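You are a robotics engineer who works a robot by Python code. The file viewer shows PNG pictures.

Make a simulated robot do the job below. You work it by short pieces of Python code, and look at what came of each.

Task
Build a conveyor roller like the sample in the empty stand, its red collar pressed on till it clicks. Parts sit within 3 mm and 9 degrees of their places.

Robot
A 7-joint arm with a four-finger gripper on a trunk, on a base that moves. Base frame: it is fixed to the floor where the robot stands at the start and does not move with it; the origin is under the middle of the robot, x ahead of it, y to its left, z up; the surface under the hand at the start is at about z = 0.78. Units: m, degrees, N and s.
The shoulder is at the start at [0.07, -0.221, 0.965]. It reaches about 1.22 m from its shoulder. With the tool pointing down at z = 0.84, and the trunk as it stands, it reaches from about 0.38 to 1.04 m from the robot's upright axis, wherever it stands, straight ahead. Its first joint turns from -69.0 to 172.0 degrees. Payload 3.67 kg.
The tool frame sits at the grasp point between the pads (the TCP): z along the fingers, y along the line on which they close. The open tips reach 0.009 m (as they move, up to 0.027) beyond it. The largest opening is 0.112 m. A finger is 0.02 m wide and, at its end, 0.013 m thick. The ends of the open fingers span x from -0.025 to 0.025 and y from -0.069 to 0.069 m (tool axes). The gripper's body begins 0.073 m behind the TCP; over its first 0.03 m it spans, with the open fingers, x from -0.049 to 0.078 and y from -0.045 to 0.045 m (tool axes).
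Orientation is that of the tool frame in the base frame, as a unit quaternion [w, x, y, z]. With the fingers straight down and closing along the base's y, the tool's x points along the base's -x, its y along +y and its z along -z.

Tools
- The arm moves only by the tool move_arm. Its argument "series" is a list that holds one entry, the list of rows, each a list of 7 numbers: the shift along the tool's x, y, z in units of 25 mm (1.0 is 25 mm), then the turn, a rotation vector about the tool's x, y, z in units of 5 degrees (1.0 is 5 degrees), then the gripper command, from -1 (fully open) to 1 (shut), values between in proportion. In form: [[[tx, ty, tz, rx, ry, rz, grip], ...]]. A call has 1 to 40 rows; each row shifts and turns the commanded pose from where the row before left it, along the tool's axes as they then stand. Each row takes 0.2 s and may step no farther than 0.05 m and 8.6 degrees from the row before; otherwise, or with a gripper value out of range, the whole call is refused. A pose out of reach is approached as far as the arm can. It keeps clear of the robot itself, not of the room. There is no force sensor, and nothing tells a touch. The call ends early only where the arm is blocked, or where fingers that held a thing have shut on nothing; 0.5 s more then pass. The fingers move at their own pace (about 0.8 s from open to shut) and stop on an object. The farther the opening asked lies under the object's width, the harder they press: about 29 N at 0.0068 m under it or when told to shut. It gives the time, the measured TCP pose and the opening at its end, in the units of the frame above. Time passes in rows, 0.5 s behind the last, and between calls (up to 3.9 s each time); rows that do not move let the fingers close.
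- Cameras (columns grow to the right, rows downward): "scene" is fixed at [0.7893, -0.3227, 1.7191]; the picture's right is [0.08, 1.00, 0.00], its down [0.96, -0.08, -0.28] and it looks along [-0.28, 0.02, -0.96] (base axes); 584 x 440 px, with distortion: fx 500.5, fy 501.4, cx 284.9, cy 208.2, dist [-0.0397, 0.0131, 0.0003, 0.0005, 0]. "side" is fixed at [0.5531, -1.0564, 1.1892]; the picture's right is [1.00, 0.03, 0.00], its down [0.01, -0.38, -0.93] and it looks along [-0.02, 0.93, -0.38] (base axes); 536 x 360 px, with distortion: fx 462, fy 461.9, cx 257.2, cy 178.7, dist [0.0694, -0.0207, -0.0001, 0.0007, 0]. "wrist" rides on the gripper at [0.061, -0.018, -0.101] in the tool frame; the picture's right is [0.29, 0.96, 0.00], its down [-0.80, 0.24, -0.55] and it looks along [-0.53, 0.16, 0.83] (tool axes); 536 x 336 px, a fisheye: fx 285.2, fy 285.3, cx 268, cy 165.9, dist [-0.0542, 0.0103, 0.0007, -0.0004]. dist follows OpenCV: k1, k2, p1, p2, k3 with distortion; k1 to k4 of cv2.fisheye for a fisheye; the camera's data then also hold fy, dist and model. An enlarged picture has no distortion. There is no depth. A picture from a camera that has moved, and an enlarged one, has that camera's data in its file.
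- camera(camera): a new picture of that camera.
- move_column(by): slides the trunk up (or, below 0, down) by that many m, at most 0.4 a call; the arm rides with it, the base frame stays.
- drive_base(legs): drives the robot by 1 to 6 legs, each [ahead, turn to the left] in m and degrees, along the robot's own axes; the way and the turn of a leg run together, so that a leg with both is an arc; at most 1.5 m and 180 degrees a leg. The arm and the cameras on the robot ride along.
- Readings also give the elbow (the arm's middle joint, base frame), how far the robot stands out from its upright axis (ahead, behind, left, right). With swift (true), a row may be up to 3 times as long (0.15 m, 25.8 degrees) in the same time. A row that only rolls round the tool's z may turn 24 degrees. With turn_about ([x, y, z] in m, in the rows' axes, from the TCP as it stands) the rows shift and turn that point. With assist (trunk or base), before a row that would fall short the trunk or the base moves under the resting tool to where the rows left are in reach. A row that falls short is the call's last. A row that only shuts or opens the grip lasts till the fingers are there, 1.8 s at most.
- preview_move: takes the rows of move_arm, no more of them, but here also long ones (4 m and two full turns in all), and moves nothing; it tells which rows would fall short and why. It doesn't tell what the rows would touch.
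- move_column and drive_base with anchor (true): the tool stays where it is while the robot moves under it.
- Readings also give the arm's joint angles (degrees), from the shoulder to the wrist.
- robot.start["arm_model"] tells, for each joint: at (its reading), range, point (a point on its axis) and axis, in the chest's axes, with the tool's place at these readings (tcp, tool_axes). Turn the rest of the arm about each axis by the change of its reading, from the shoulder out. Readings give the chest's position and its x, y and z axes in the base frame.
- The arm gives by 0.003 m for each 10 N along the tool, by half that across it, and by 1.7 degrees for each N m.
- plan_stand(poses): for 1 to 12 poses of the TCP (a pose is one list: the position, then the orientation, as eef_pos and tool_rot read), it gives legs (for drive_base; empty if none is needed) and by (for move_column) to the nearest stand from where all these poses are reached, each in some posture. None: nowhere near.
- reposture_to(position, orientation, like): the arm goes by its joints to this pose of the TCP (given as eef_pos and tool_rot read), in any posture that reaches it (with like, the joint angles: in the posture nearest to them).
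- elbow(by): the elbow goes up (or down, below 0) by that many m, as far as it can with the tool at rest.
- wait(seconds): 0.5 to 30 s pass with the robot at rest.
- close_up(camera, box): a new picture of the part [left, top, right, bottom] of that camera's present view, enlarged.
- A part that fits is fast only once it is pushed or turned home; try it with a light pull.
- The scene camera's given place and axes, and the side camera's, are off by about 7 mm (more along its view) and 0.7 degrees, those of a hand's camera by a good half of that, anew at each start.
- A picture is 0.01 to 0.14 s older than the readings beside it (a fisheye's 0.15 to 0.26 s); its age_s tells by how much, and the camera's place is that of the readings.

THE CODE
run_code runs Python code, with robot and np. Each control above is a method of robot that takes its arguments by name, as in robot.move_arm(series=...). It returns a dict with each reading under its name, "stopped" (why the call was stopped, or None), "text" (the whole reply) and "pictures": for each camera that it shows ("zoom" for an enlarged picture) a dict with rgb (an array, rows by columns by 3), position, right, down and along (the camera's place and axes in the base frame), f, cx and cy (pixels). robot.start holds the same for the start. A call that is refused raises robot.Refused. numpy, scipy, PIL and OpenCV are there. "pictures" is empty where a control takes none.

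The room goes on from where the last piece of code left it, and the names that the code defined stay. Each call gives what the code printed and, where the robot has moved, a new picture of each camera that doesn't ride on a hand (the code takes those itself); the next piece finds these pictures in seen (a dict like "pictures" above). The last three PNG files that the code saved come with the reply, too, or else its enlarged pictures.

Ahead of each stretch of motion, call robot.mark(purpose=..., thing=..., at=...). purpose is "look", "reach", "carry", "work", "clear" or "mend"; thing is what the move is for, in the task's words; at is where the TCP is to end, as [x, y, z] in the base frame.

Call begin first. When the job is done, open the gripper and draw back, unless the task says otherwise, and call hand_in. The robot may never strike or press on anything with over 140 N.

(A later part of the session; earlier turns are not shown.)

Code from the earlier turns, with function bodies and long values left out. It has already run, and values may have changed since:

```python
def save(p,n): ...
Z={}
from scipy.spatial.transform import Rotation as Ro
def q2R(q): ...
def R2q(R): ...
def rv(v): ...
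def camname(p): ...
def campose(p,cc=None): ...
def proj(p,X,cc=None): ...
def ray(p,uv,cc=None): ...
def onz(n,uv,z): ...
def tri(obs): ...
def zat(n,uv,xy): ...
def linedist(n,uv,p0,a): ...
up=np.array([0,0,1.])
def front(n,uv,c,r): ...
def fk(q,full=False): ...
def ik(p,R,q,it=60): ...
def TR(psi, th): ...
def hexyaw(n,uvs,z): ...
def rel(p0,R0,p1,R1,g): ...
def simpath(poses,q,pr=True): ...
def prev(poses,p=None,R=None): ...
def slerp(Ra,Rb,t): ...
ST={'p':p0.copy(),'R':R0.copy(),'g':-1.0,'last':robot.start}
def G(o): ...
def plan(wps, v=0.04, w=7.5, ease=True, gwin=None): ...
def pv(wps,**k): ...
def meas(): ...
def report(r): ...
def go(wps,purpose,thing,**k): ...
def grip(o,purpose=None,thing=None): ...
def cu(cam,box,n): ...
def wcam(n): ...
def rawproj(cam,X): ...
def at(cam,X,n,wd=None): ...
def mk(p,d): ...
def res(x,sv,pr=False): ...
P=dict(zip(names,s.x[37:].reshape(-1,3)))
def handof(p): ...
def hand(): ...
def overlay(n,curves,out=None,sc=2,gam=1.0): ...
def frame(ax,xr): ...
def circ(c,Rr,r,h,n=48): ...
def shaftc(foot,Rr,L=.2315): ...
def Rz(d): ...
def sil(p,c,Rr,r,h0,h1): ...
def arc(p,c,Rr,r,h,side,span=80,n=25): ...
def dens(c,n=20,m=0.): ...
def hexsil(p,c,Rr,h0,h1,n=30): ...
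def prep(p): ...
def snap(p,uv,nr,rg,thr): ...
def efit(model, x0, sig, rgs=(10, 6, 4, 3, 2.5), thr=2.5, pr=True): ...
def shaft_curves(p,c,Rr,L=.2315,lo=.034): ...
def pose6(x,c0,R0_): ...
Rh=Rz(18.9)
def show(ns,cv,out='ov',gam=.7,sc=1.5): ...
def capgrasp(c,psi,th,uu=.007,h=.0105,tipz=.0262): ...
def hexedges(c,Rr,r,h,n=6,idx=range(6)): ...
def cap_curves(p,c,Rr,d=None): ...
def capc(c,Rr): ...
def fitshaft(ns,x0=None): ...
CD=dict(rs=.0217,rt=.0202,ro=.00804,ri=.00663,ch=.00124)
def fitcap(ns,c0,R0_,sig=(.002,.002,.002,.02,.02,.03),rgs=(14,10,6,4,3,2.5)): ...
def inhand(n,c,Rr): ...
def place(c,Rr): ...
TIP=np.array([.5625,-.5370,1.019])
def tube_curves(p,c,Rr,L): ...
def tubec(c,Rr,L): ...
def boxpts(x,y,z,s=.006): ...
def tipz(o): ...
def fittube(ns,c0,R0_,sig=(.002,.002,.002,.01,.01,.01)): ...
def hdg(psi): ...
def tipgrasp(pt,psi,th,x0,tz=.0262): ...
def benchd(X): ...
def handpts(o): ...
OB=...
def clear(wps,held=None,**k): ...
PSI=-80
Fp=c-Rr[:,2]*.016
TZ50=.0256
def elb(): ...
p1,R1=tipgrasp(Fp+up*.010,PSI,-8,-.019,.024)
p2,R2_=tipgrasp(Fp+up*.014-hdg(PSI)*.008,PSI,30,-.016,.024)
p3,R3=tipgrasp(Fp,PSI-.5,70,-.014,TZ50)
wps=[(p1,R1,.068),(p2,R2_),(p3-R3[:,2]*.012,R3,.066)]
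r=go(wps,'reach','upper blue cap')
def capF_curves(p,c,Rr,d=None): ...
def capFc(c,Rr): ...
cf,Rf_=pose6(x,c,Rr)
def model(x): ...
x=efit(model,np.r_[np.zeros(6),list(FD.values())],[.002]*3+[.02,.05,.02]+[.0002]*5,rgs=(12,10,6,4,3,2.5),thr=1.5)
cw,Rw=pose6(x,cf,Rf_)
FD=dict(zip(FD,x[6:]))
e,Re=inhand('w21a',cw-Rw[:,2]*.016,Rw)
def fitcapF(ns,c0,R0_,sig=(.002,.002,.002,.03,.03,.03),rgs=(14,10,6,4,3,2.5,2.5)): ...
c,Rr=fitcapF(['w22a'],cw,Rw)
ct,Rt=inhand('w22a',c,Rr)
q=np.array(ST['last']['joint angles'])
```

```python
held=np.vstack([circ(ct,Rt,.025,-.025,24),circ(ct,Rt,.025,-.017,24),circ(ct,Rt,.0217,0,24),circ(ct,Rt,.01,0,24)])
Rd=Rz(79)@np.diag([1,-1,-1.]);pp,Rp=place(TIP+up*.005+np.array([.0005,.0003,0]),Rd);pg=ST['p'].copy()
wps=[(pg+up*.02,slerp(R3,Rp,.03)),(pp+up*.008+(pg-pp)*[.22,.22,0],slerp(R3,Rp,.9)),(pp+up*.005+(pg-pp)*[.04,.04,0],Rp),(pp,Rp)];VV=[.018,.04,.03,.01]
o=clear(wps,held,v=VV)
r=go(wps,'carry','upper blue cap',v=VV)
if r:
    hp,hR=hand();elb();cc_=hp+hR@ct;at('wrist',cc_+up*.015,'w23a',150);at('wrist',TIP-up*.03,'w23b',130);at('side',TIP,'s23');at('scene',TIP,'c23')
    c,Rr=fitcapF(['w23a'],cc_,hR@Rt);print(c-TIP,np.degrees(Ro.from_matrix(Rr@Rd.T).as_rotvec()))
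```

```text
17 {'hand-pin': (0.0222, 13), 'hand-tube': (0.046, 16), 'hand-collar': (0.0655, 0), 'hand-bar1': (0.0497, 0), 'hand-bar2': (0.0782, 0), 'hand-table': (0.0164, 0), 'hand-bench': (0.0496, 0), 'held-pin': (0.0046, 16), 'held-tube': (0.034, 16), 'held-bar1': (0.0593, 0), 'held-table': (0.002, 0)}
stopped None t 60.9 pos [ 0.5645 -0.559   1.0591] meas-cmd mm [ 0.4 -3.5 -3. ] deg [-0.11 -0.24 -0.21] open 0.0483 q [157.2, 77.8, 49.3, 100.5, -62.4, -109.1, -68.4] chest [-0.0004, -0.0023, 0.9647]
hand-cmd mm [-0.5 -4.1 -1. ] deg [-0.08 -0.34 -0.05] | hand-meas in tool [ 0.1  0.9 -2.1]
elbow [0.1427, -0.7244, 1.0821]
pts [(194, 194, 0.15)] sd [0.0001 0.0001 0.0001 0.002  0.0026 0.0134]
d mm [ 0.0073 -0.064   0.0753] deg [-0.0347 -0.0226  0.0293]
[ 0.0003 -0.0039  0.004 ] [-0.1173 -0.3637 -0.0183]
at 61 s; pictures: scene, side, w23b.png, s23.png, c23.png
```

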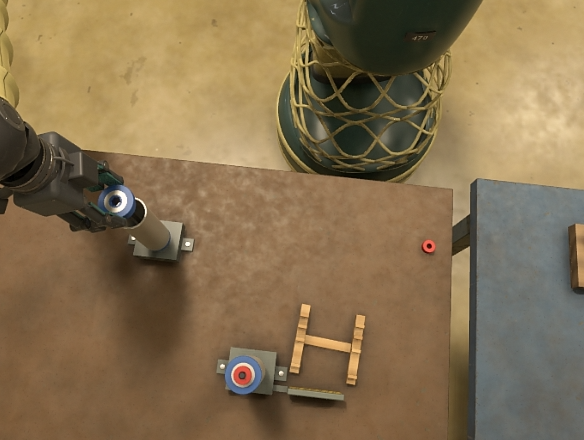

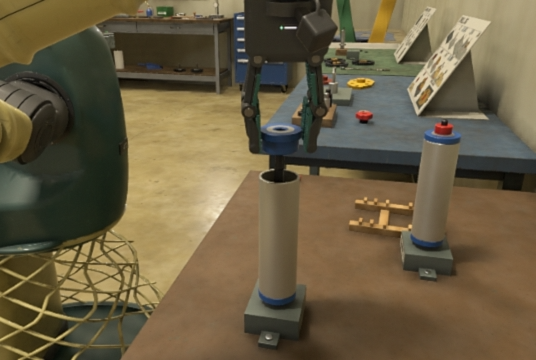

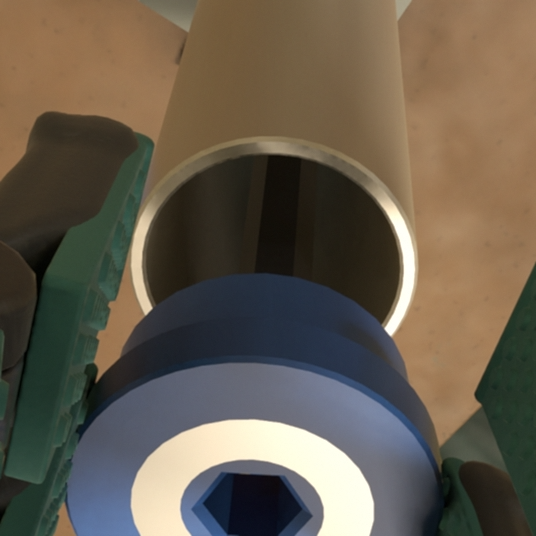

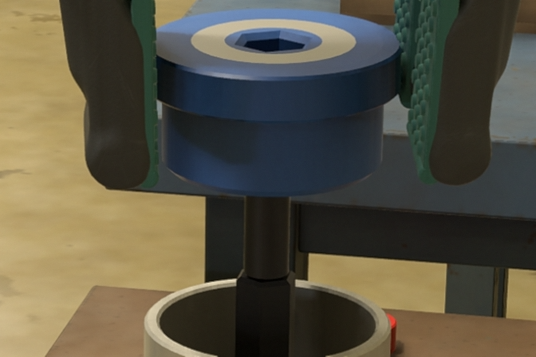

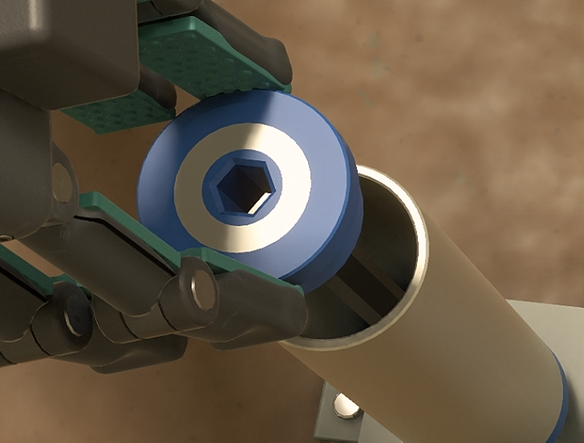

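```python
hp,hR=hand();cc_=hp+hR@ct;at('wrist',TIP-up*.03,'w24b',130);at('side',TIP,'s24');at('side',TIP-up*.03,'s24b');at('scene',TIP,'c24')
def capfixed(cn,sn,c0,R0_):
    def model(x):
        cc,RR=pose6(x,c0,R0_);p=Z[sn]
        return [(Z[cn],capF_curves(Z[cn],cc,RR)),(p,[circ(cc,RR,.016,-.025,40),arc(p,cc,RR,.025,-.0244,-1,70)]+[dens(k,12) for k in sil(p,cc,RR,.0217,-.012,-.003)])]
    x=efit(model,np.zeros(6),[.002]*3+[.005,.005,.02]);return pose6(x,c0,R0_)
c2,R2=capfixed('c24','s24',cc_,hR@Rt)
RIM=np.array([.5625,-.5369,.989])
def rimfit(ns,sig):
    def model(x): return [(Z[n],[circ(RIM+x,np.eye(3),.022,-.0005,60),arc(Z[n],RIM+x,np.eye(3),.0249,-.0005,-1,85)]+[dens(k,12) for k in sil(Z[n],RIM+x,np.eye(3),.025,-.03,-.003)]) for n in ns]
    return RIM+efit(model,np.zeros(3),sig,rgs=(14,10,6,4,3))
rim=rimfit(['s24b','c24'],[.002]*3);rw=rimfit(['w24b'],[.002]*3)
print('cap',c2,'rim',rim,'cap-rim mm',(c2-rim)*1e3,np.degrees(Ro.from_matrix(R2@Rd.T).as_rotvec()),'wrist: cap-rim',(cc_-rw)*1e3)
show(['s24','c24'],capFc(c2,R2)+shaftc(TIP-up*.2325,Rh,.232)+[circ(rim,np.eye(3),.022,0),circ(rim,np.eye(3),.025,0)],'ov1',sc=1.3)
```

```text
hand-cmd mm [-0.5 -4.1 -1. ] deg [-0.08 -0.34 -0.05] | hand-meas in tool [ 0.1  0.9 -2.1]
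pts [(183, 194, 0.22), (89, 90, 0.55)] sd [0.0001 0.0001 0.     0.0021 0.0022 0.0143]
pts [(107, 110, 0.55), (77, 110, 0.83)] sd [0.     0.0001 0.    ]
pts [(75, 110, 0.85)] sd [0.0001 0.0001 0.0003]
cap [ 0.5628 -0.54    1.023 ] rim [ 0.5627 -0.5367  0.9889] cap-rim mm [ 0.1517 -3.3024 34.0978] [ 0.4102 -0.4587 -0.1769] wrist: cap-rim [ 0.0595 -1.16   34.4865]
at 61 s; pictures: s24b.png, c24.png, ov1.png
```

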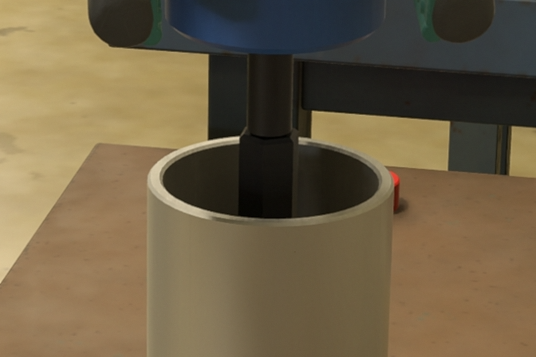

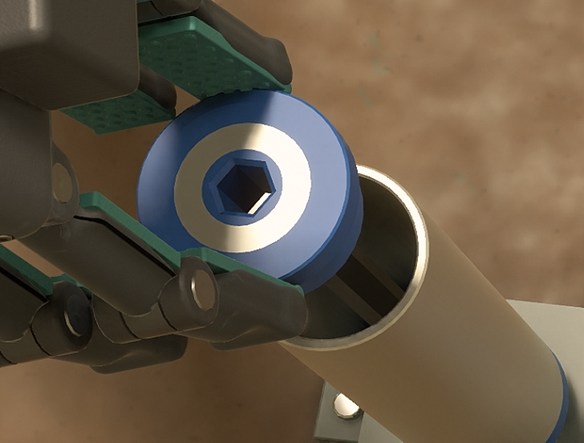

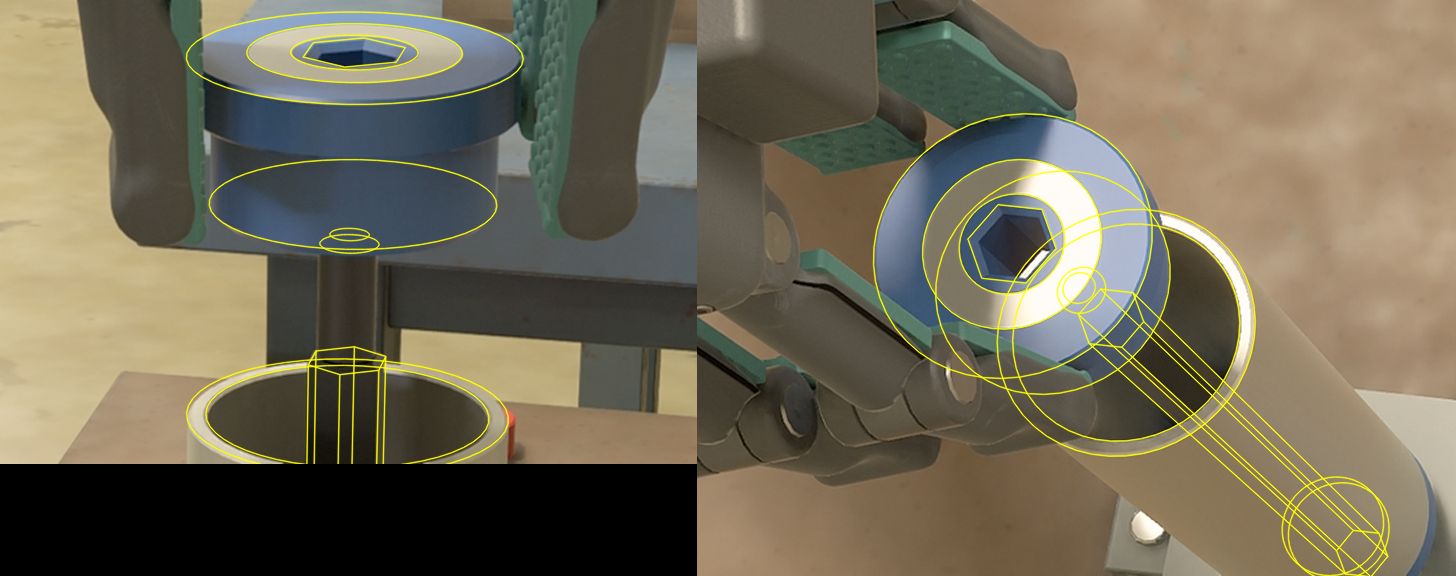

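```python
cc0=ST['p']+Rp@ct+np.array([-.0002,.0029,0]);Rp2=rv([0,np.radians(.35),0])@Rp;p1=cc0-Rp2@ct
go([(p1-up*.001,Rp2),(p1-up*.008,Rp2),(p1-up*.021,Rp2)],'carry','upper blue cap',v=[.002,.005,.008],ease=False)
hp,hR=hand();cc_=hp+hR@ct;at('wrist',cc_+up*.015,'w25a',150);at('side',TIP-up*.012,'s25');at('scene',TIP,'c25')
c,Rr=fitcapF(['w25a'],cc_,hR@Rt);c2,R2=capfixed('c25','s25',cc_,hR@Rt);print((c2-rim)*1e3,np.degrees(Ro.from_matrix(R2@Rd.T).as_rotvec()))
```

```text
stopped None t 63.1 pos [ 0.5641 -0.5523  1.0404] meas-cmd mm [ 0.   0.3 -0.7] deg [-0.13 -0.11 -0.16] open 0.0483 q [156.6, 78.7, 48.5, 102.1, -62.9, -107.9, -67.9] chest [0.0001, -0.0006, 0.9656]
hand-cmd mm [-1.   0.2  0.9] deg [ 0.01 -0.08 -0.17] | hand-meas in tool [-0.3  1.  -1.6]
pts [(193, 194, 0.14)] sd [0.0001 0.0001 0.0001 0.002  0.0025 0.0134]
d mm [ 0.0057 -0.0843  0.0873] deg [-0.0617 -0.0168  0.0757]
pts [(185, 194, 0.27), (89, 90, 0.64)] sd [0.0001 0.0001 0.     0.0022 0.0024 0.0146]
[-0.1996  3.3422 14.7802] [ 0.3444 -0.0823 -0.1031]
at 63 s; pictures: scene, side, w25a.png, s25.png, c25.png
```

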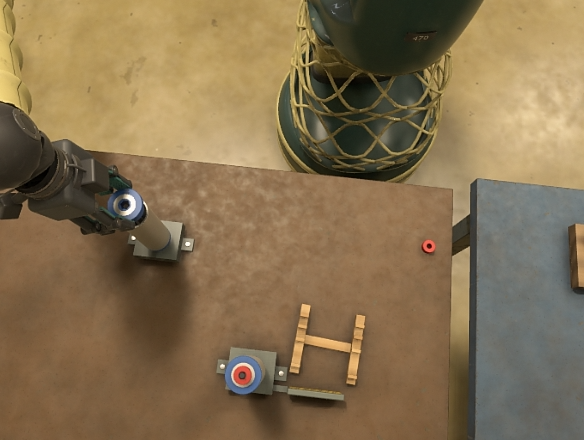

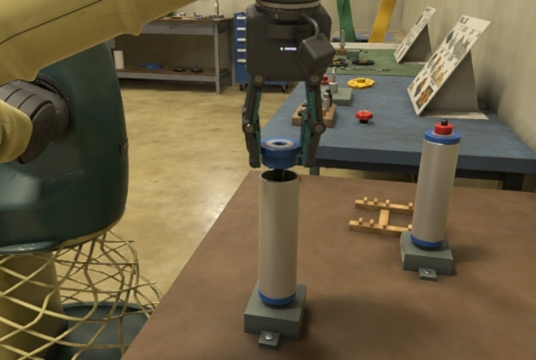

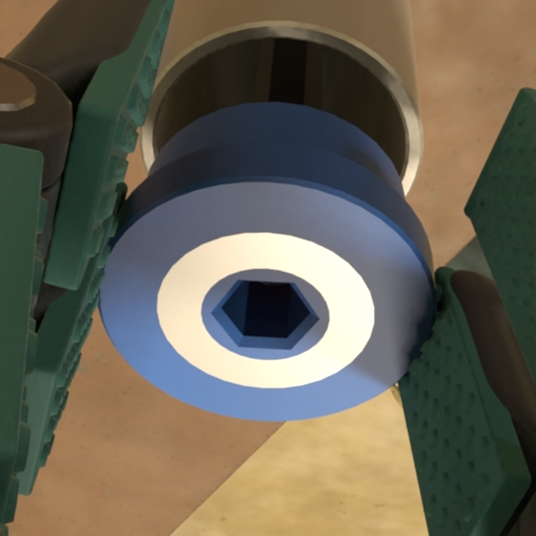

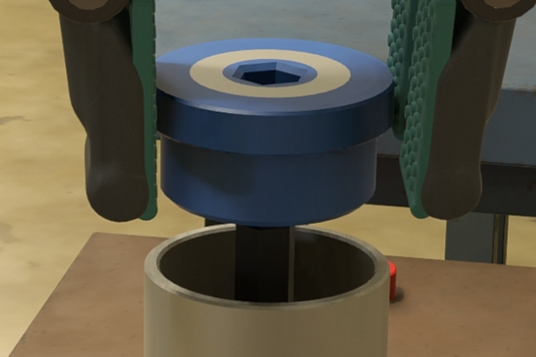

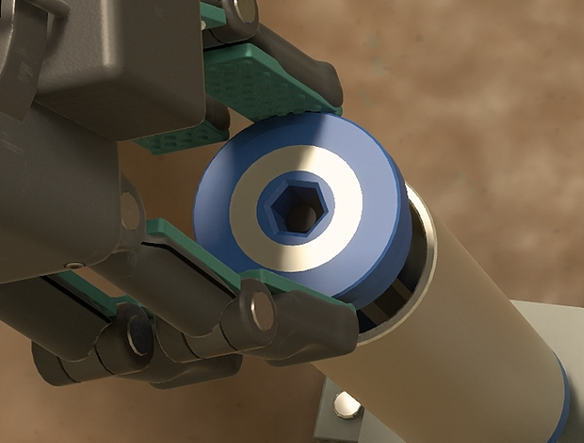

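```python
p1=ST['p']+np.array([.0001,-.0032,0])
go([(p1-up*.002,Rp2),(p1-up*.004,Rp2),(p1-up*.011,Rp2)],'carry','upper blue cap',v=[.002,.002,.003],ease=False)
hp,hR=hand();cc_=hp+hR@ct;at('wrist',cc_+up*.015,'w26a',150);at('side',TIP-up*.02,'s26');at('scene',TIP,'c26')
c,Rr=fitcapF(['w26a'],cc_,hR@Rt);c2,R2=capfixed('c26','s26',cc_,hR@Rt);print((c2-rim)*1e3,np.degrees(Ro.from_matrix(R2@Rd.T).as_rotvec()))
```

```text
stopped None t 64.8 pos [ 0.564  -0.5562  1.0305] meas-cmd mm [-0.2 -0.4  0.4] deg [-0.04 -0.03 -0.07] open 0.0483 q [156.4, 79.5, 48.0, 102.5, -63.7, -107.5, -68.3] chest [0.0002, -0.0008, 0.9656]
hand-cmd mm [-1.  -0.9  1. ] deg [ 0.06 -0.17 -0.09] | hand-meas in tool [ 0.3  0.9 -0.7]
pts [(194, 194, 0.2)] sd [0.0001 0.0001 0.0001 0.002  0.0026 0.0136]
d mm [ 0.0104 -0.0971  0.0939] deg [-0.0541 -0.0221 -0.021 ]
pts [(178, 194, 0.25), (90, 90, 0.5)] sd [0.0001 0.0001 0.     0.0022 0.0022 0.0148]
[-0.2743 -0.402   3.4892] [ 0.358   0.0984 -0.0894]
at 65 s; pictures: scene, side, w26a.png, s26.png, c26.png
```

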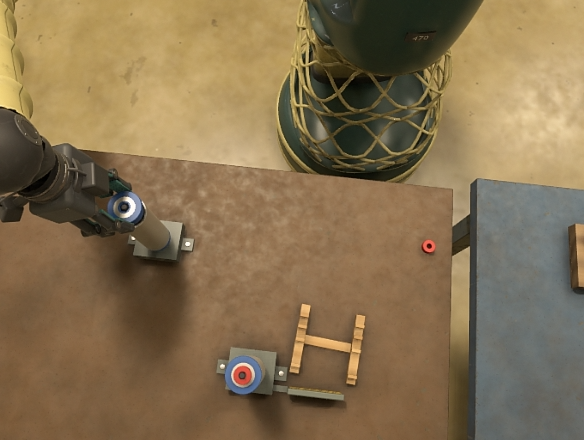

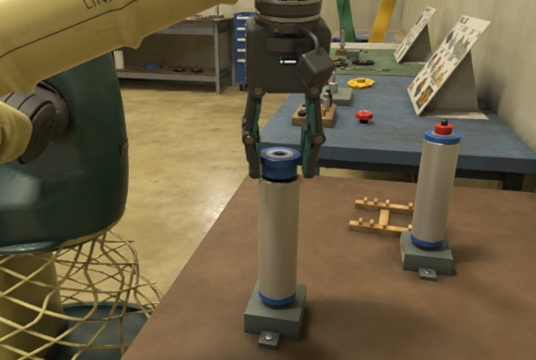

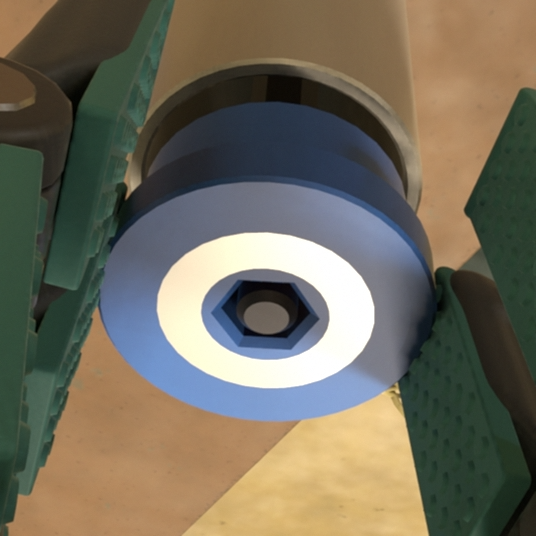

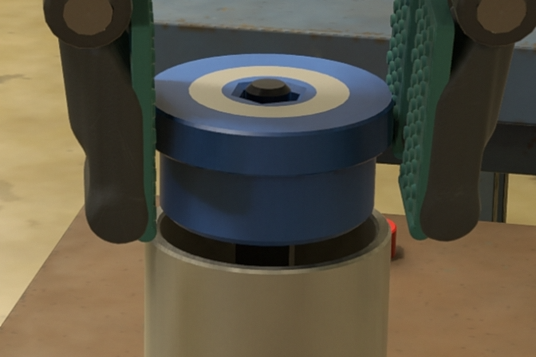

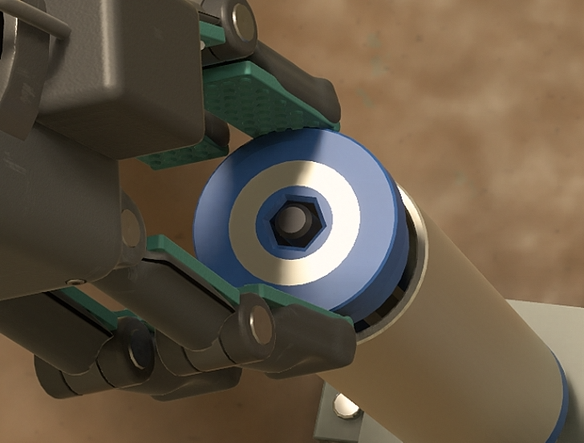

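```python
p1=ST['p']+np.array([.0002,.0003,0])
go([(p1-up*.002,Rp2),(p1-up*.007,Rp2),(p1-up*.0183,Rp2)],'carry','upper blue cap',v=[.003,.003,.005],ease=False)
hp,hR=hand();cc_=hp+hR@ct;at('side',TIP-up*.02,'s27');at('scene',TIP,'c27');c2,R2=capfixed('c27','s27',cc_,hR@Rt);print((c2-rim)*1e3)
if (c2-rim)[2]<-.012:
    grip(.06,'clear','upper blue cap');at('side',TIP-up*.02,'s28');at('scene',TIP,'c28');c2,R2=capfixed('c28','s28',rim-up*.017,Rd);print((c2-rim)*1e3)
```

```text
stopped None t 66.1 pos [ 0.5637 -0.5555  1.0101] meas-cmd mm [-0.7 -0.  -1.7] deg [-0.13  0.06 -0.22] open 0.0483 q [156.0, 80.6, 47.3, 103.7, -64.7, -106.5, -68.3] chest [0.0002, -0.0008, 0.9656]
hand-cmd mm [-0.5 -0.2  1.2] deg [ 0.   -0.05 -0.13] | hand-meas in tool [-0.4 -0.2 -2.9]
pts [(158, 194, 0.37), (75, 90, 0.5)] sd [0.0001 0.0001 0.     0.0023 0.0026 0.0164]
[ -0.4361   0.3225 -14.8213]
stopped None t 66.7 pos [ 0.565  -0.5551  1.012 ] meas-cmd mm [0.6 0.4 0.2] deg [-0.04 -0.19 -0.17] open 0.0597 q [156.0, 80.5, 47.3, 103.7, -64.6, -106.5, -68.3] chest [0.0001, -0.0006, 0.9656]
pts [(159, 194, 0.33), (65, 90, 0.5)] sd [0.0001 0.0001 0.     0.0023 0.0027 0.0161]
[ -0.1125  -0.1844 -16.0317]
at 67 s; pictures: scene, side, c27.png, s28.png, c28.png
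```

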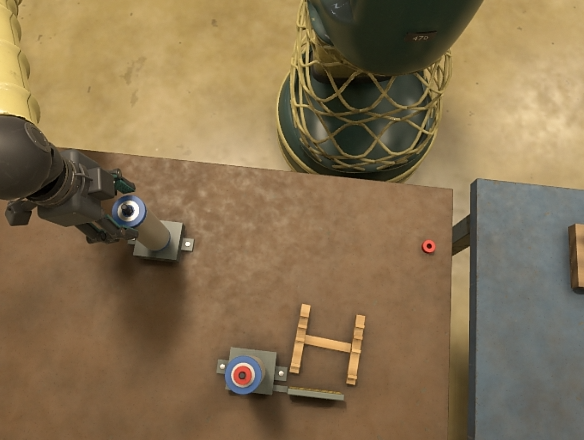

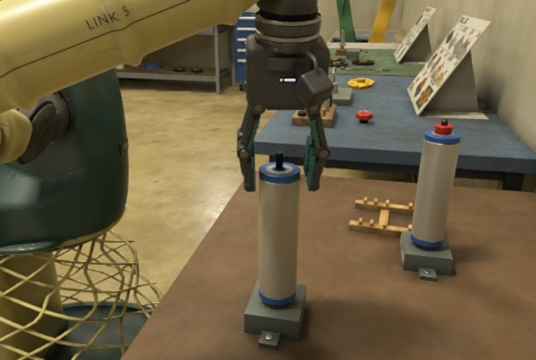

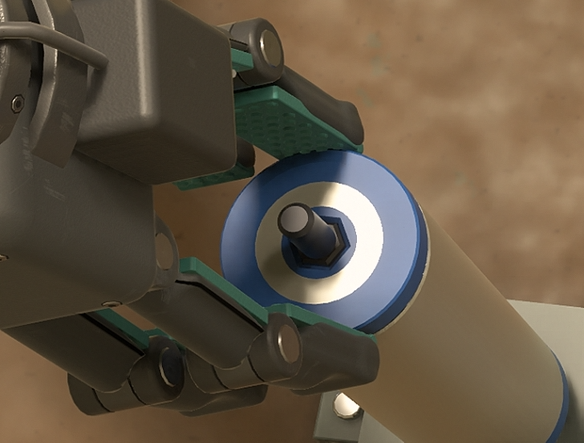

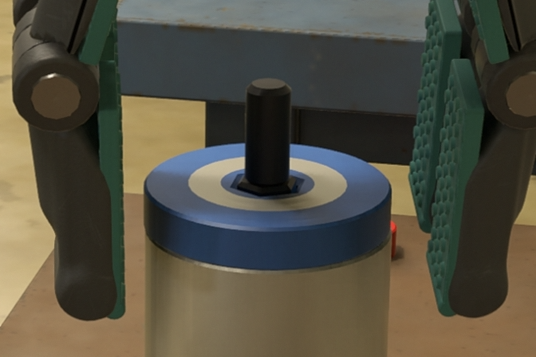

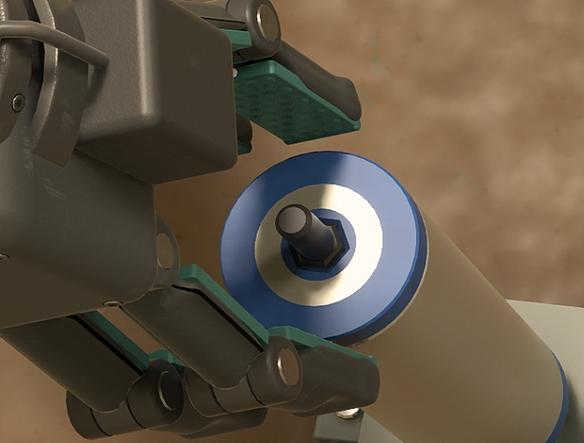

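```python
at('wrist',TIP-up*.02,'w28',150);cw,Rw=fitcapF(['w28'],c2,Rd);CAPT=c2+up*.025
print('wrist-seen cap in hand',inhand('w28',cw,Rw)[0],'by fixed cams and command',ST['R'].T@(c2-ST['p']))
TIP2=tri(dict(s28=(269,83),c28=(292,220)));print('tip',TIP2,'cap top',CAPT)
CO=P['col'].copy();Rk=TR(-92,0);pk=np.array([CO[0]+.0005,CO[1]+.0002,.781+.003+.0258])
wps=[(ST['p']+up*.04,Rp2),(ST['p']+np.array([.008,.07,.05]),slerp(Rp2,Rk,.3),.05),(pk+np.array([-.003,-.025,.065]),Rk,.036),(pk+up*.022,Rk,.036)];VV=[.025,.04,.045,.02]
o=clear(wps,v=VV)
r=go(wps,'reach','red collar',v=VV)
if r:
    hp,hR=hand();elb();at('wrist',CO,'w29',110);at('side',CO+up*.015,'s29');at('scene',CO+up*.02,'c29')
```

```text
pts [(136, 194, 0.17)] sd [0.0001 0.0003 0.0002 0.0037 0.003  0.0157]
d mm [-0.218   0.2685 -1.0047] deg [ 0.0847  0.1012 -0.1848]
wrist-seen cap in hand [-0.0101 -0.0002  0.0427] by fixed cams and command [-0.011   0.0003  0.0417]
tip [ 0.5625 -0.5372  1.019 ] cap top [ 0.5626 -0.5369  0.9979]
20 {'hand-pin': (0.017, 3), 'hand-tube': (0.0081, 0), 'hand-collar': (0.012, 19), 'hand-table': (0.0237, 19), 'hand-bench': (0.0357, 19)}
stopped None t 71.0 pos [ 0.614  -0.0353  0.8301] meas-cmd mm [ 0.3  0.8 -1.7] deg [ 0.    0.16 -0.11] open 0.0354 q [131.1, 27.2, 52.6, 117.6, -61.8, -62.4, -16.8] chest [-0.0002, -0.0008, 0.9638]
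hand-cmd mm [-0.5  1.2  0.4] deg [ 0.01  0.08 -0.09] | hand-meas in tool [-0.4  0.8 -2.1]
elbow [0.4442, -0.4322, 1.2612]
at 71 s; pictures: scene, side, w29.png, s29.png, c29.png
```

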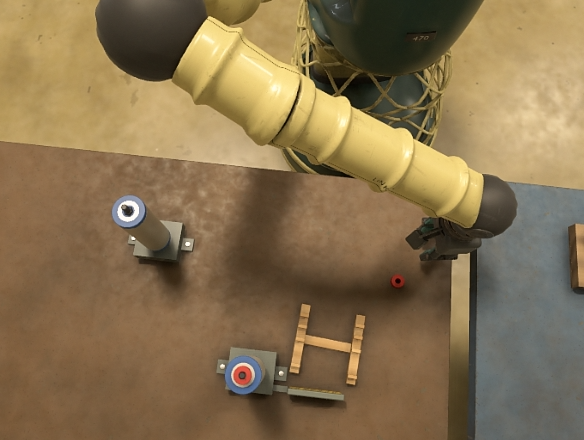

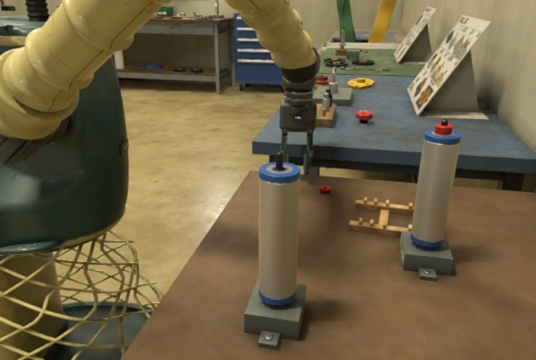

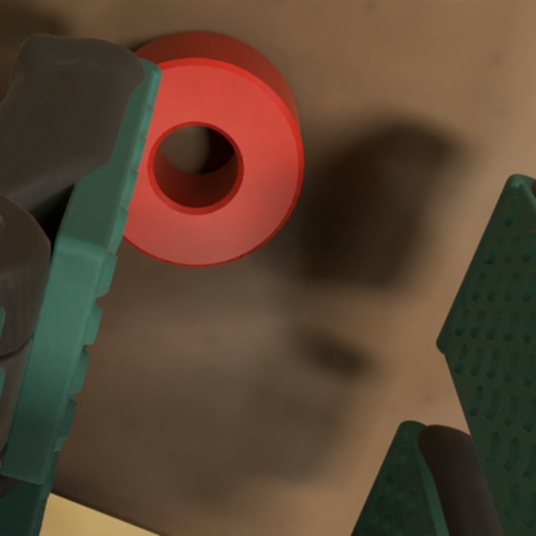

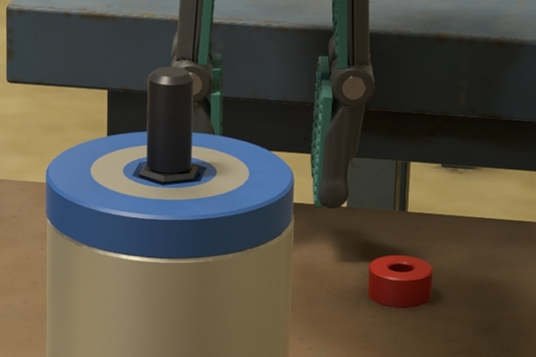

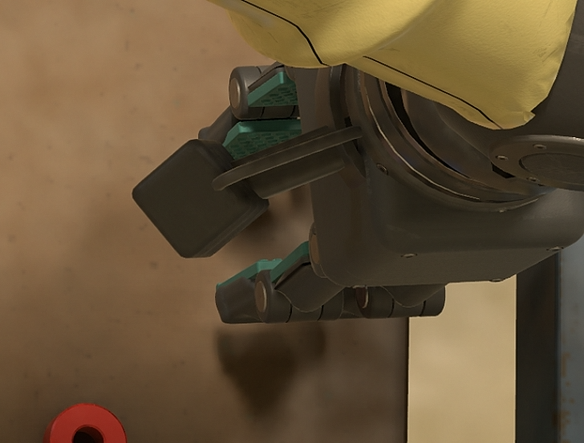

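```python
wcam('w30');cu('scene',[350,235,447,308],'c30');cu('side',[270,155,360,215],'s30');print(Z['w29']['age_s'],Z['s29']['age_s'],Z['w30']['age_s'],onz('w29',(196,167),.794))
```

```text
0.218 0.035 0.207 [ 0.6239 -0.0471  0.794 ]
at 71 s; pictures: w30.png, c30.png, s30.png
```

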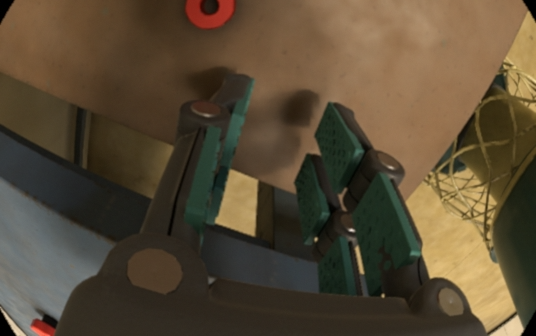

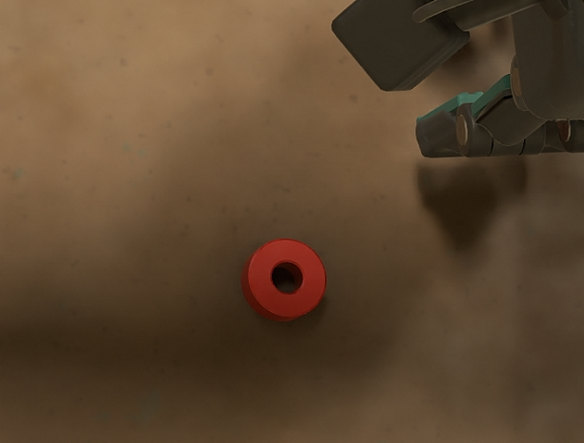

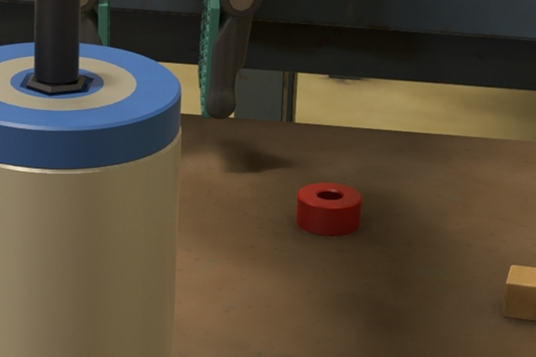

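```python
CO=tri(dict(c30=(287,277),s30=(329.5,194)));print(CO)
pk=np.array([CO[0]+.0005,CO[1]-.0002,.781+.003+.0258])
wps=[((ST['p']+pk+up*.022)/2+up*.006,Rk),(pk+up*.021,Rk,.038)];clear(wps,v=.025)
r=go(wps,'mend','red collar',v=.025)
hp,hR=hand();at('wrist',CO,'w31',110);at('side',CO+up*.015,'s31');at('scene',CO+up*.02,'c31')
```

```text
[ 0.674  -0.1045  0.7946]
4 {'hand-collar': (0.0123, 0), 'hand-bar2': (0.0487, 3), 'hand-table': (0.0228, 3), 'hand-bench': (0.04, 0)}
stopped None t 72.8 pos [ 0.674  -0.1048  0.8311] meas-cmd mm [-0.5 -0.1  0.3] deg [ 0.33  0.16 -0.11] open 0.0386 q [129.6, 32.7, 50.1, 111.8, -62.9, -65.5, -26.5] chest [-0.0004, -0.001, 0.9643]
hand-cmd mm [-0.1  0.6 -0.3] deg [ 0.2   0.21 -0.07] | hand-meas in tool [-0.7 -0.4  0.6]
at 73 s; pictures: scene, side, w31.png, s31.png, c31.png
```

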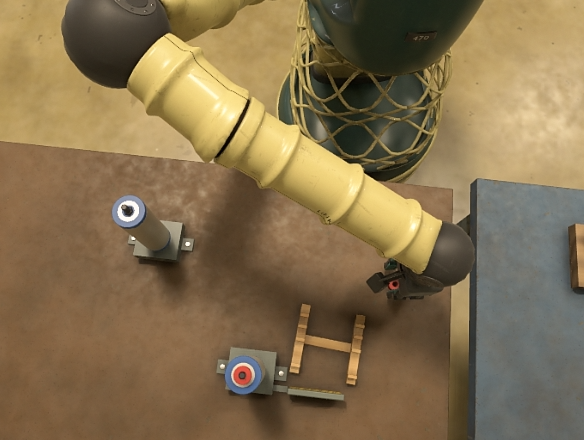

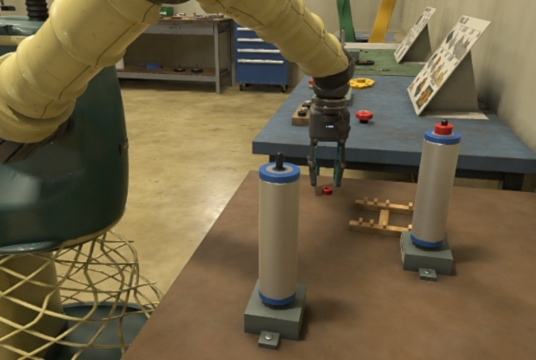

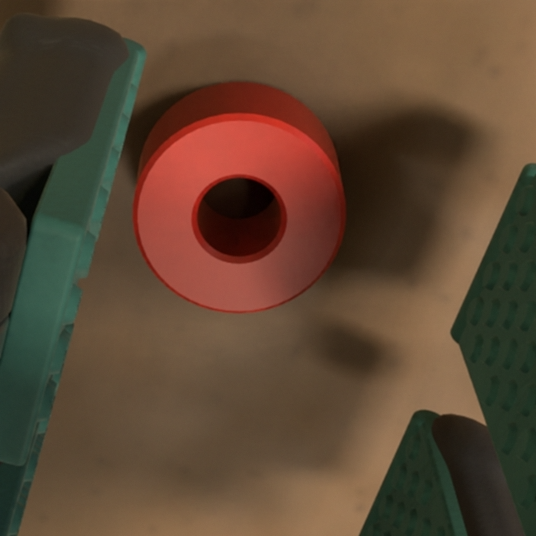

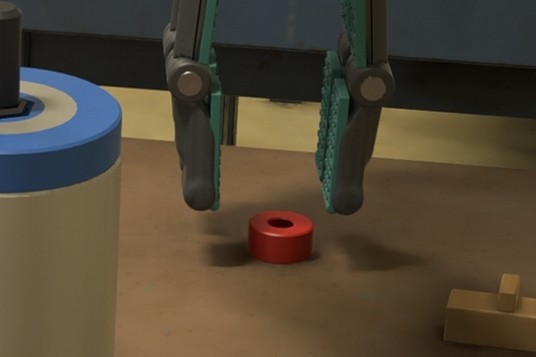

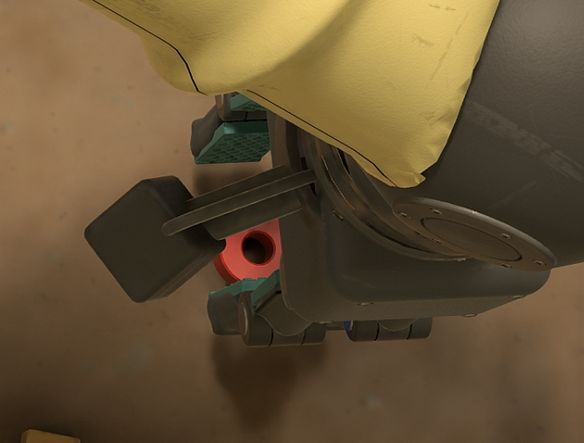

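```python
print(tri(dict(c31=(257,247),s31=(281,222))),onz('w31',(239,218),.7935))
at('wrist',CO,'w32',110);at('side',CO+up*.015,'s32');at('scene',CO+up*.02,'c32')
```

```text
[ 0.6781 -0.1107  0.7953] [ 0.6786 -0.1104  0.7935]
at 73 s; pictures: w32.png, s32.png, c32.png
```

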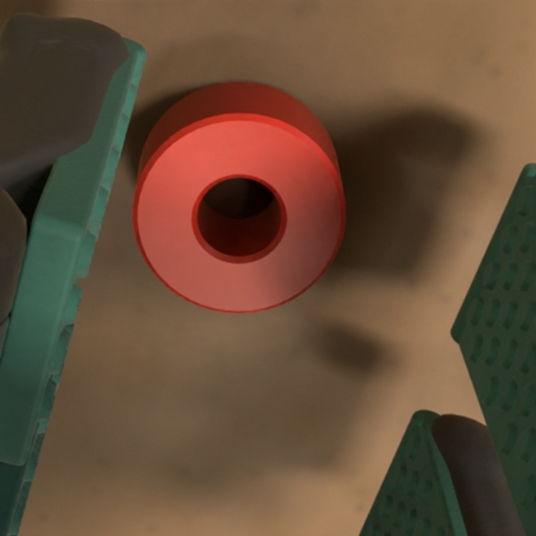

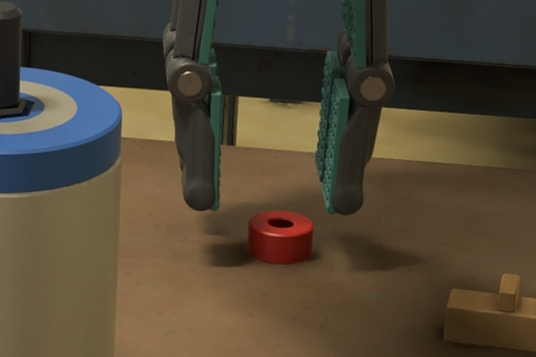

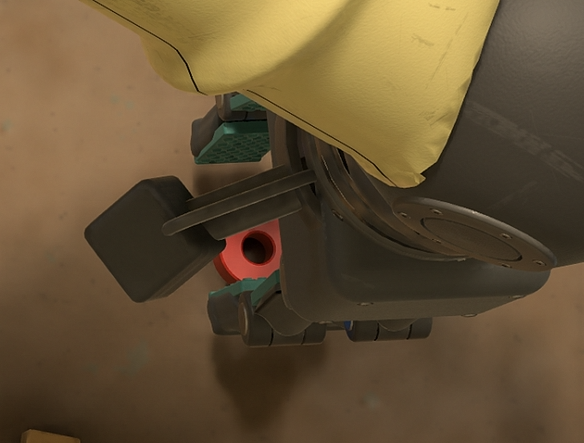

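```python
KD=dict(rt=.0114,ro=.0054,ri=.0048,ch=.0006)
def col_curves(p,c,Rr,d=None):
    d=d or KD;return [circ(c,Rr,d['rt'],0,40),circ(c,Rr,d['ro'],0,30),arc(p,c,Rr,.012,-d['ch'],-1,80),arc(p,c,Rr,.012,-.0114,1,60)]
def colc(c,Rr): return [circ(c,Rr,KD['rt'],0),circ(c,Rr,KD['ro'],0),circ(c,Rr,.012,-.0114)]
c0_=onz('w32',(239,218),.7935)
def model(x):
    cc,RR=pose6(x,c0_,np.eye(3));return [(Z['w32'],col_curves(Z['w32'],cc,RR,dict(zip(KD,x[6:]))))]
x=efit(model,np.r_[np.zeros(6),list(KD.values())],[.002]*3+[.003]*3+[.0002]*4,rgs=(5,4,3,2.5));KD=dict(zip(KD,x[6:]));CO,_=pose6(x,c0_,np.eye(3));e,_=inhand('w32',CO,np.eye(3));print(CO,KD,e)
d=e-np.array([0,0,.0168]);print(d)
go([(ST['p']+Rk@(d*[1,1,.5]),Rk),(ST['p']+Rk@d,Rk,.033)],'reach','red collar',v=.008,ease=False)
hp,hR=hand();at('wrist',CO,'w33',110)
def fitcol(ns,c0,R0_,sig=(.002,.002,.002,.02,.02,.001),rgs=(14,10,6,4,3,2.5)):
    def model(x):
        c,Rr=pose6(x,c0,R0_);return [(Z[n],col_curves(Z[n],c,Rr)) for n in ns]
    x=efit(model,np.zeros(6),sig,rgs=rgs);print('d mm',x[:3]*1e3,'deg',np.degrees(x[3:]));return pose6(x,c0,R0_)
c,Rr=fitcol(['w33'],CO,np.eye(3));e,_=inhand('w33',c,Rr);print(e)
if np.hypot(*e[:2])<.002:
    grip(0);hp,hR=hand();at('wrist',CO,'w34',110);at('side',CO+up*.015,'s34')
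    c,Rr=fitcol(['w34'],CO,np.eye(3));ct,Rt=inhand('w34',c,Rr);print(ct,Rt[:,2]);show(['w34'],colc(c,Rr),'ov1',sc=1)
```

```text
pts [(121, 122, 0.14)] sd [0.     0.0001 0.0003 0.0028 0.0026 0.003  0.     0.     0.0002 0.0001]
[ 0.6785 -0.11    0.7927] {'rt': np.float64(0.01137300086037063), 'ro': np.float64(0.0053382366867190225), 'ri': np.float64(0.0048), 'ch': np.float64(0.000867059428502188)} [ 0.0058 -0.0045  0.0377]
[ 0.0058 -0.0045  0.0209]
stopped None t 74.0 pos [ 0.6773 -0.11    0.8094] meas-cmd mm [-1.5  0.6 -0.5] deg [ 0.08 -0.24 -0.11] open 0.0336 q [128.6, 32.6, 48.6, 112.0, -64.6, -63.6, -26.3] chest [-0.0002, -0.001, 0.9643]
hand-cmd mm [ 0.1 -0.8  1. ] deg [ 0.15 -0.31 -0.03] | hand-meas in tool [ 1.4 -1.7 -1.5]
pts [(121, 122, 0.14)] sd [0.     0.0001 0.0001 0.0033 0.0041 0.001 ]
d mm [ 1.7141 -1.3705  0.7737] deg [-0.0862  0.0936 -0.    ]
[-0.0001 -0.0012  0.0174]
stopped None t 74.6 pos [ 0.6775 -0.1103  0.8092] meas-cmd mm [-1.3  0.3 -0.7] deg [ 0.08 -0.24 -0.11] open 0.0216 q [128.6, 32.7, 48.6, 112.0, -64.6, -63.6, -26.4] chest [-0.0003, -0.001, 0.9643]
hand-cmd mm [ 0.3 -1.2  0.7] deg [ 0.17 -0.3  -0.04] | hand-meas in tool [ 1.4 -1.7 -1.4]
pts [(97, 122, 0.22)] sd [0.     0.0001 0.0002 0.0037 0.0057 0.001 ]
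d mm [ 0.8699 -1.5077  1.2525] deg [0.1516 0.3068 0.    ]
[-0.0003 -0.0002  0.0166] [-0.0007 -0.0106 -0.9999]
at 75 s; pictures: scene, side, w34.png, s34.png, ov1.png
```

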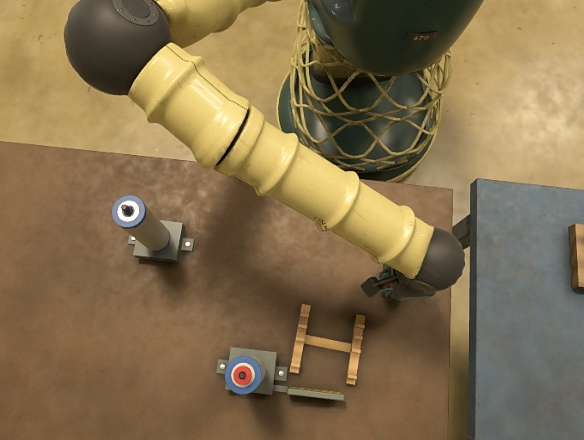

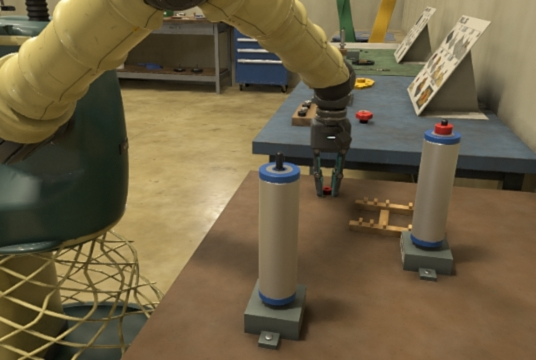

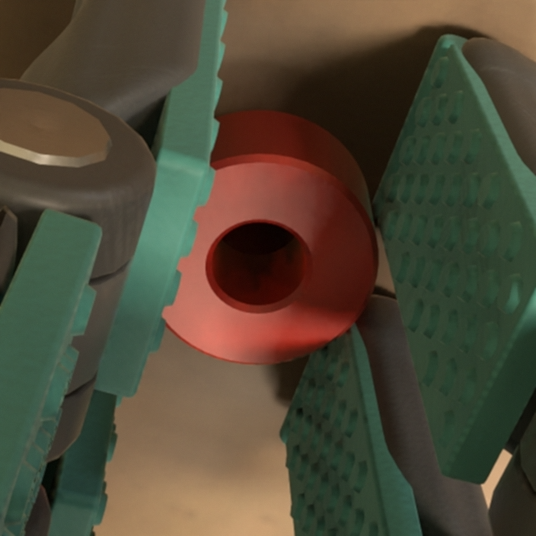

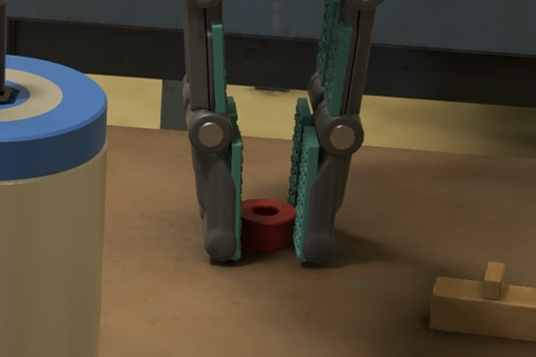

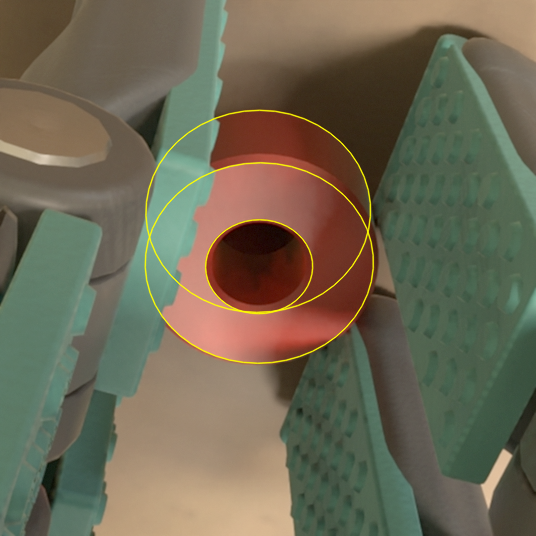

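```python
OB.pop('collar');ct=np.array([0,0,.0166]);held=np.vstack([circ(ct,np.eye(3),.012,.012,24),circ(ct,np.eye(3),.005,.012,12)])
pp=TIP2+up*.017-Rk@ct+np.array([.0005,.0002,-.0005]);pg=ST['p'].copy()
wps=[(pg+up*.02,Rk),(pp+up*.006+(pg-pp)*[.2,.2,0],Rk),(pp+up*.005+(pg-pp)*[.02,.02,0],Rk),(pp,Rk)];VV=[.018,.045,.025,.005]
o=clear(wps,held,v=VV)
r=go(wps,'carry','red collar',v=VV)
if r:
    report(robot.wait(seconds=.5))
    hp,hR=hand();elb();cc_=hp+hR@ct;at('wrist',TIP2,'w35',140);at('side',TIP2,'s35');at('scene',TIP2,'c35')
    c,Rr=fitcol(['w35'],cc_,np.eye(3));print(inhand('w35',c,Rr)[0],(c-TIP2)*1e3)
```

```text
21 {'hand-pin': (0.0067, 20), 'hand-tube': (0.036, 20), 'hand-bar2': (0.0454, 0), 'hand-table': (0.0049, 0), 'held-pin': (0.0035, 20), 'held-tube': (0.0335, 20), 'held-bar2': (0.0675, 2), 'held-table': (0.0024, 0)}
stopped None t 79.2 pos [ 0.5622 -0.5369  1.0523] meas-cmd mm [-0.8  0.1  0.2] deg [-0.08  0.08 -0.11] open 0.0216 q [161.3, 74.5, 43.6, 106.0, -68.3, -108.3, -60.1] chest [-0.0006, -0.0016, 0.9642]
stopped None t 79.7 pos [ 0.5622 -0.5367  1.0523] meas-cmd mm [-0.8  0.3  0.2] deg [-0.08  0.08 -0.11] open 0.0216 q [161.3, 74.5, 43.6, 106.0, -68.2, -108.3, -60.1] chest [-0.0006, -0.0015, 0.9642]
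hand-cmd mm [-0.5 -0.3  0.8] deg [-0.03  0.02 -0.11] | hand-meas in tool [ 0.6 -0.3 -0.6]
elbow [0.1462, -0.7149, 1.1125]
pts [(89, 122, 0.26)] sd [0.0001 0.0001 0.0002 0.0049 0.0079 0.001 ]
d mm [0.35   0.0098 0.4491] deg [ 0.1291 -0.2792 -0.    ]
[-0.     -0.0003  0.0162] [ 0.3114 -0.1221 17.7561]
at 80 s; pictures: scene, side, w35.png, s35.png, c35.png
```

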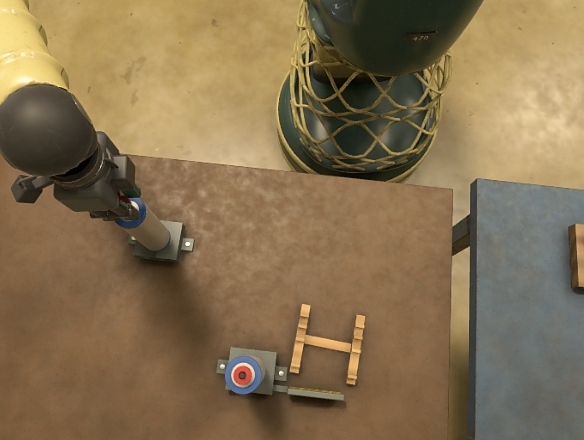

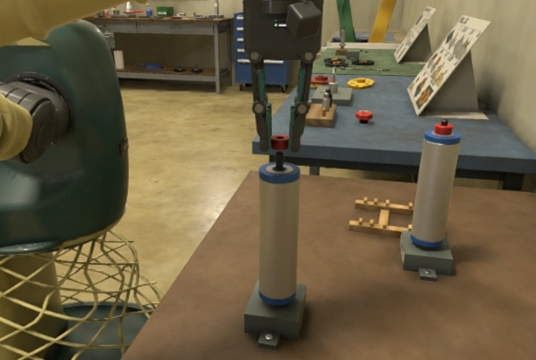

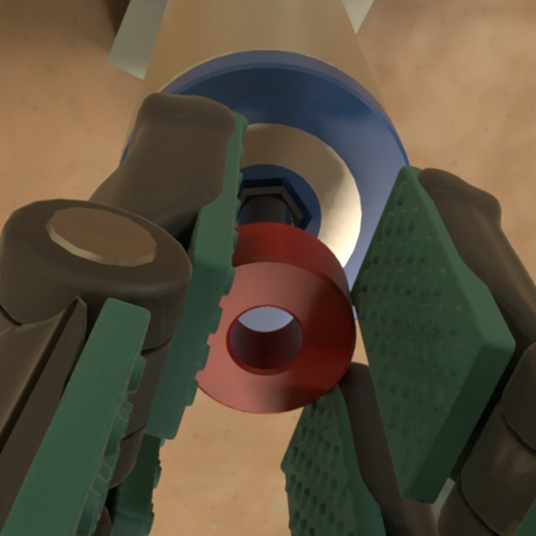

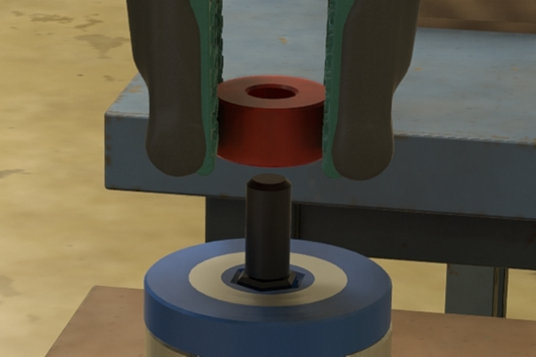

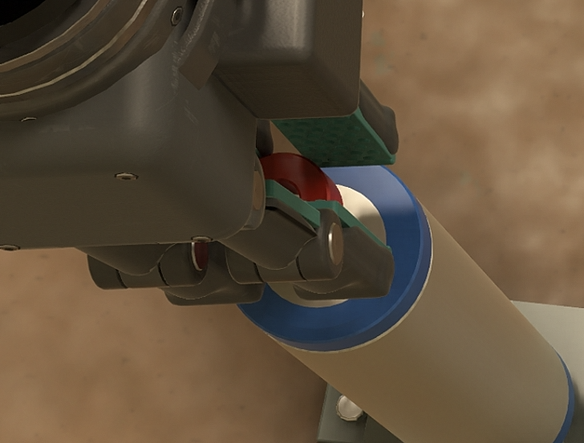

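```python
Z['c35']['_mask']=lambda u,v:(u>265)&(u<340)&(v<175+(u-265)*.3)
Z['s35']['_mask']=lambda u,v:(u>224)&(u<318)
ck,_=fitcol(['s35','c35'],c,np.eye(3),sig=(.002,.002,.002,.003,.003,.001),rgs=(6,4,3,2.5));print((ck-TIP2)*1e3)
show(['s35','c35'],colc(ck,np.eye(3)),'ov1',sc=1.5)
sk,_=fitcol(['f','e'],P['sTip']-up*.008,np.eye(3),sig=(.002,.002,.002,.003,.003,.001),rgs=(6,4,3,2.5))
def model(x):
    cc=P['sTip']-up*.046+x;return [(Z['e'],[circ(cc,Rd,.016,-.025,40),circ(cc,Rd,.025,-.0244,40)]),(Z['f'],[arc(Z['f'],cc,Rd,.016,-.025,1,100),arc(Z['f'],cc,Rd,.025,-.0244,-1,80)])]
sc_=P['sTip']-up*.021+efit(model,np.zeros(3),[.002]*3,rgs=(6,4,3))
print('sample: tip',P['sTip'][2],'collar top',sk[2],'cap top',sc_[2])
```

```text
pts [(88, 122, 0.36), (24, 122, 0.36)] sd [0.0001 0.0002 0.0001 0.0024 0.0028 0.001 ]
d mm [-0.1413  1.4476 -0.2637] deg [0.0561 0.0291 0.    ]
[ 0.1701  1.3255 17.4924]
pts [(95, 122, 0.31), (117, 122, 0.21)] sd [0.     0.     0.     0.0026 0.0026 0.001 ]
d mm [ 0.0611 -0.0462  0.3142] deg [ 0.0521 -0.029  -0.    ]
pts [(82, 82, 0.43), (41, 50, 0.32)] sd [0.     0.     0.0001]
sample: tip 1.0189344688426476 collar top 1.0112487156705197 cap top 0.9983600514144457
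at 80 s; pictures: ov1.png
```

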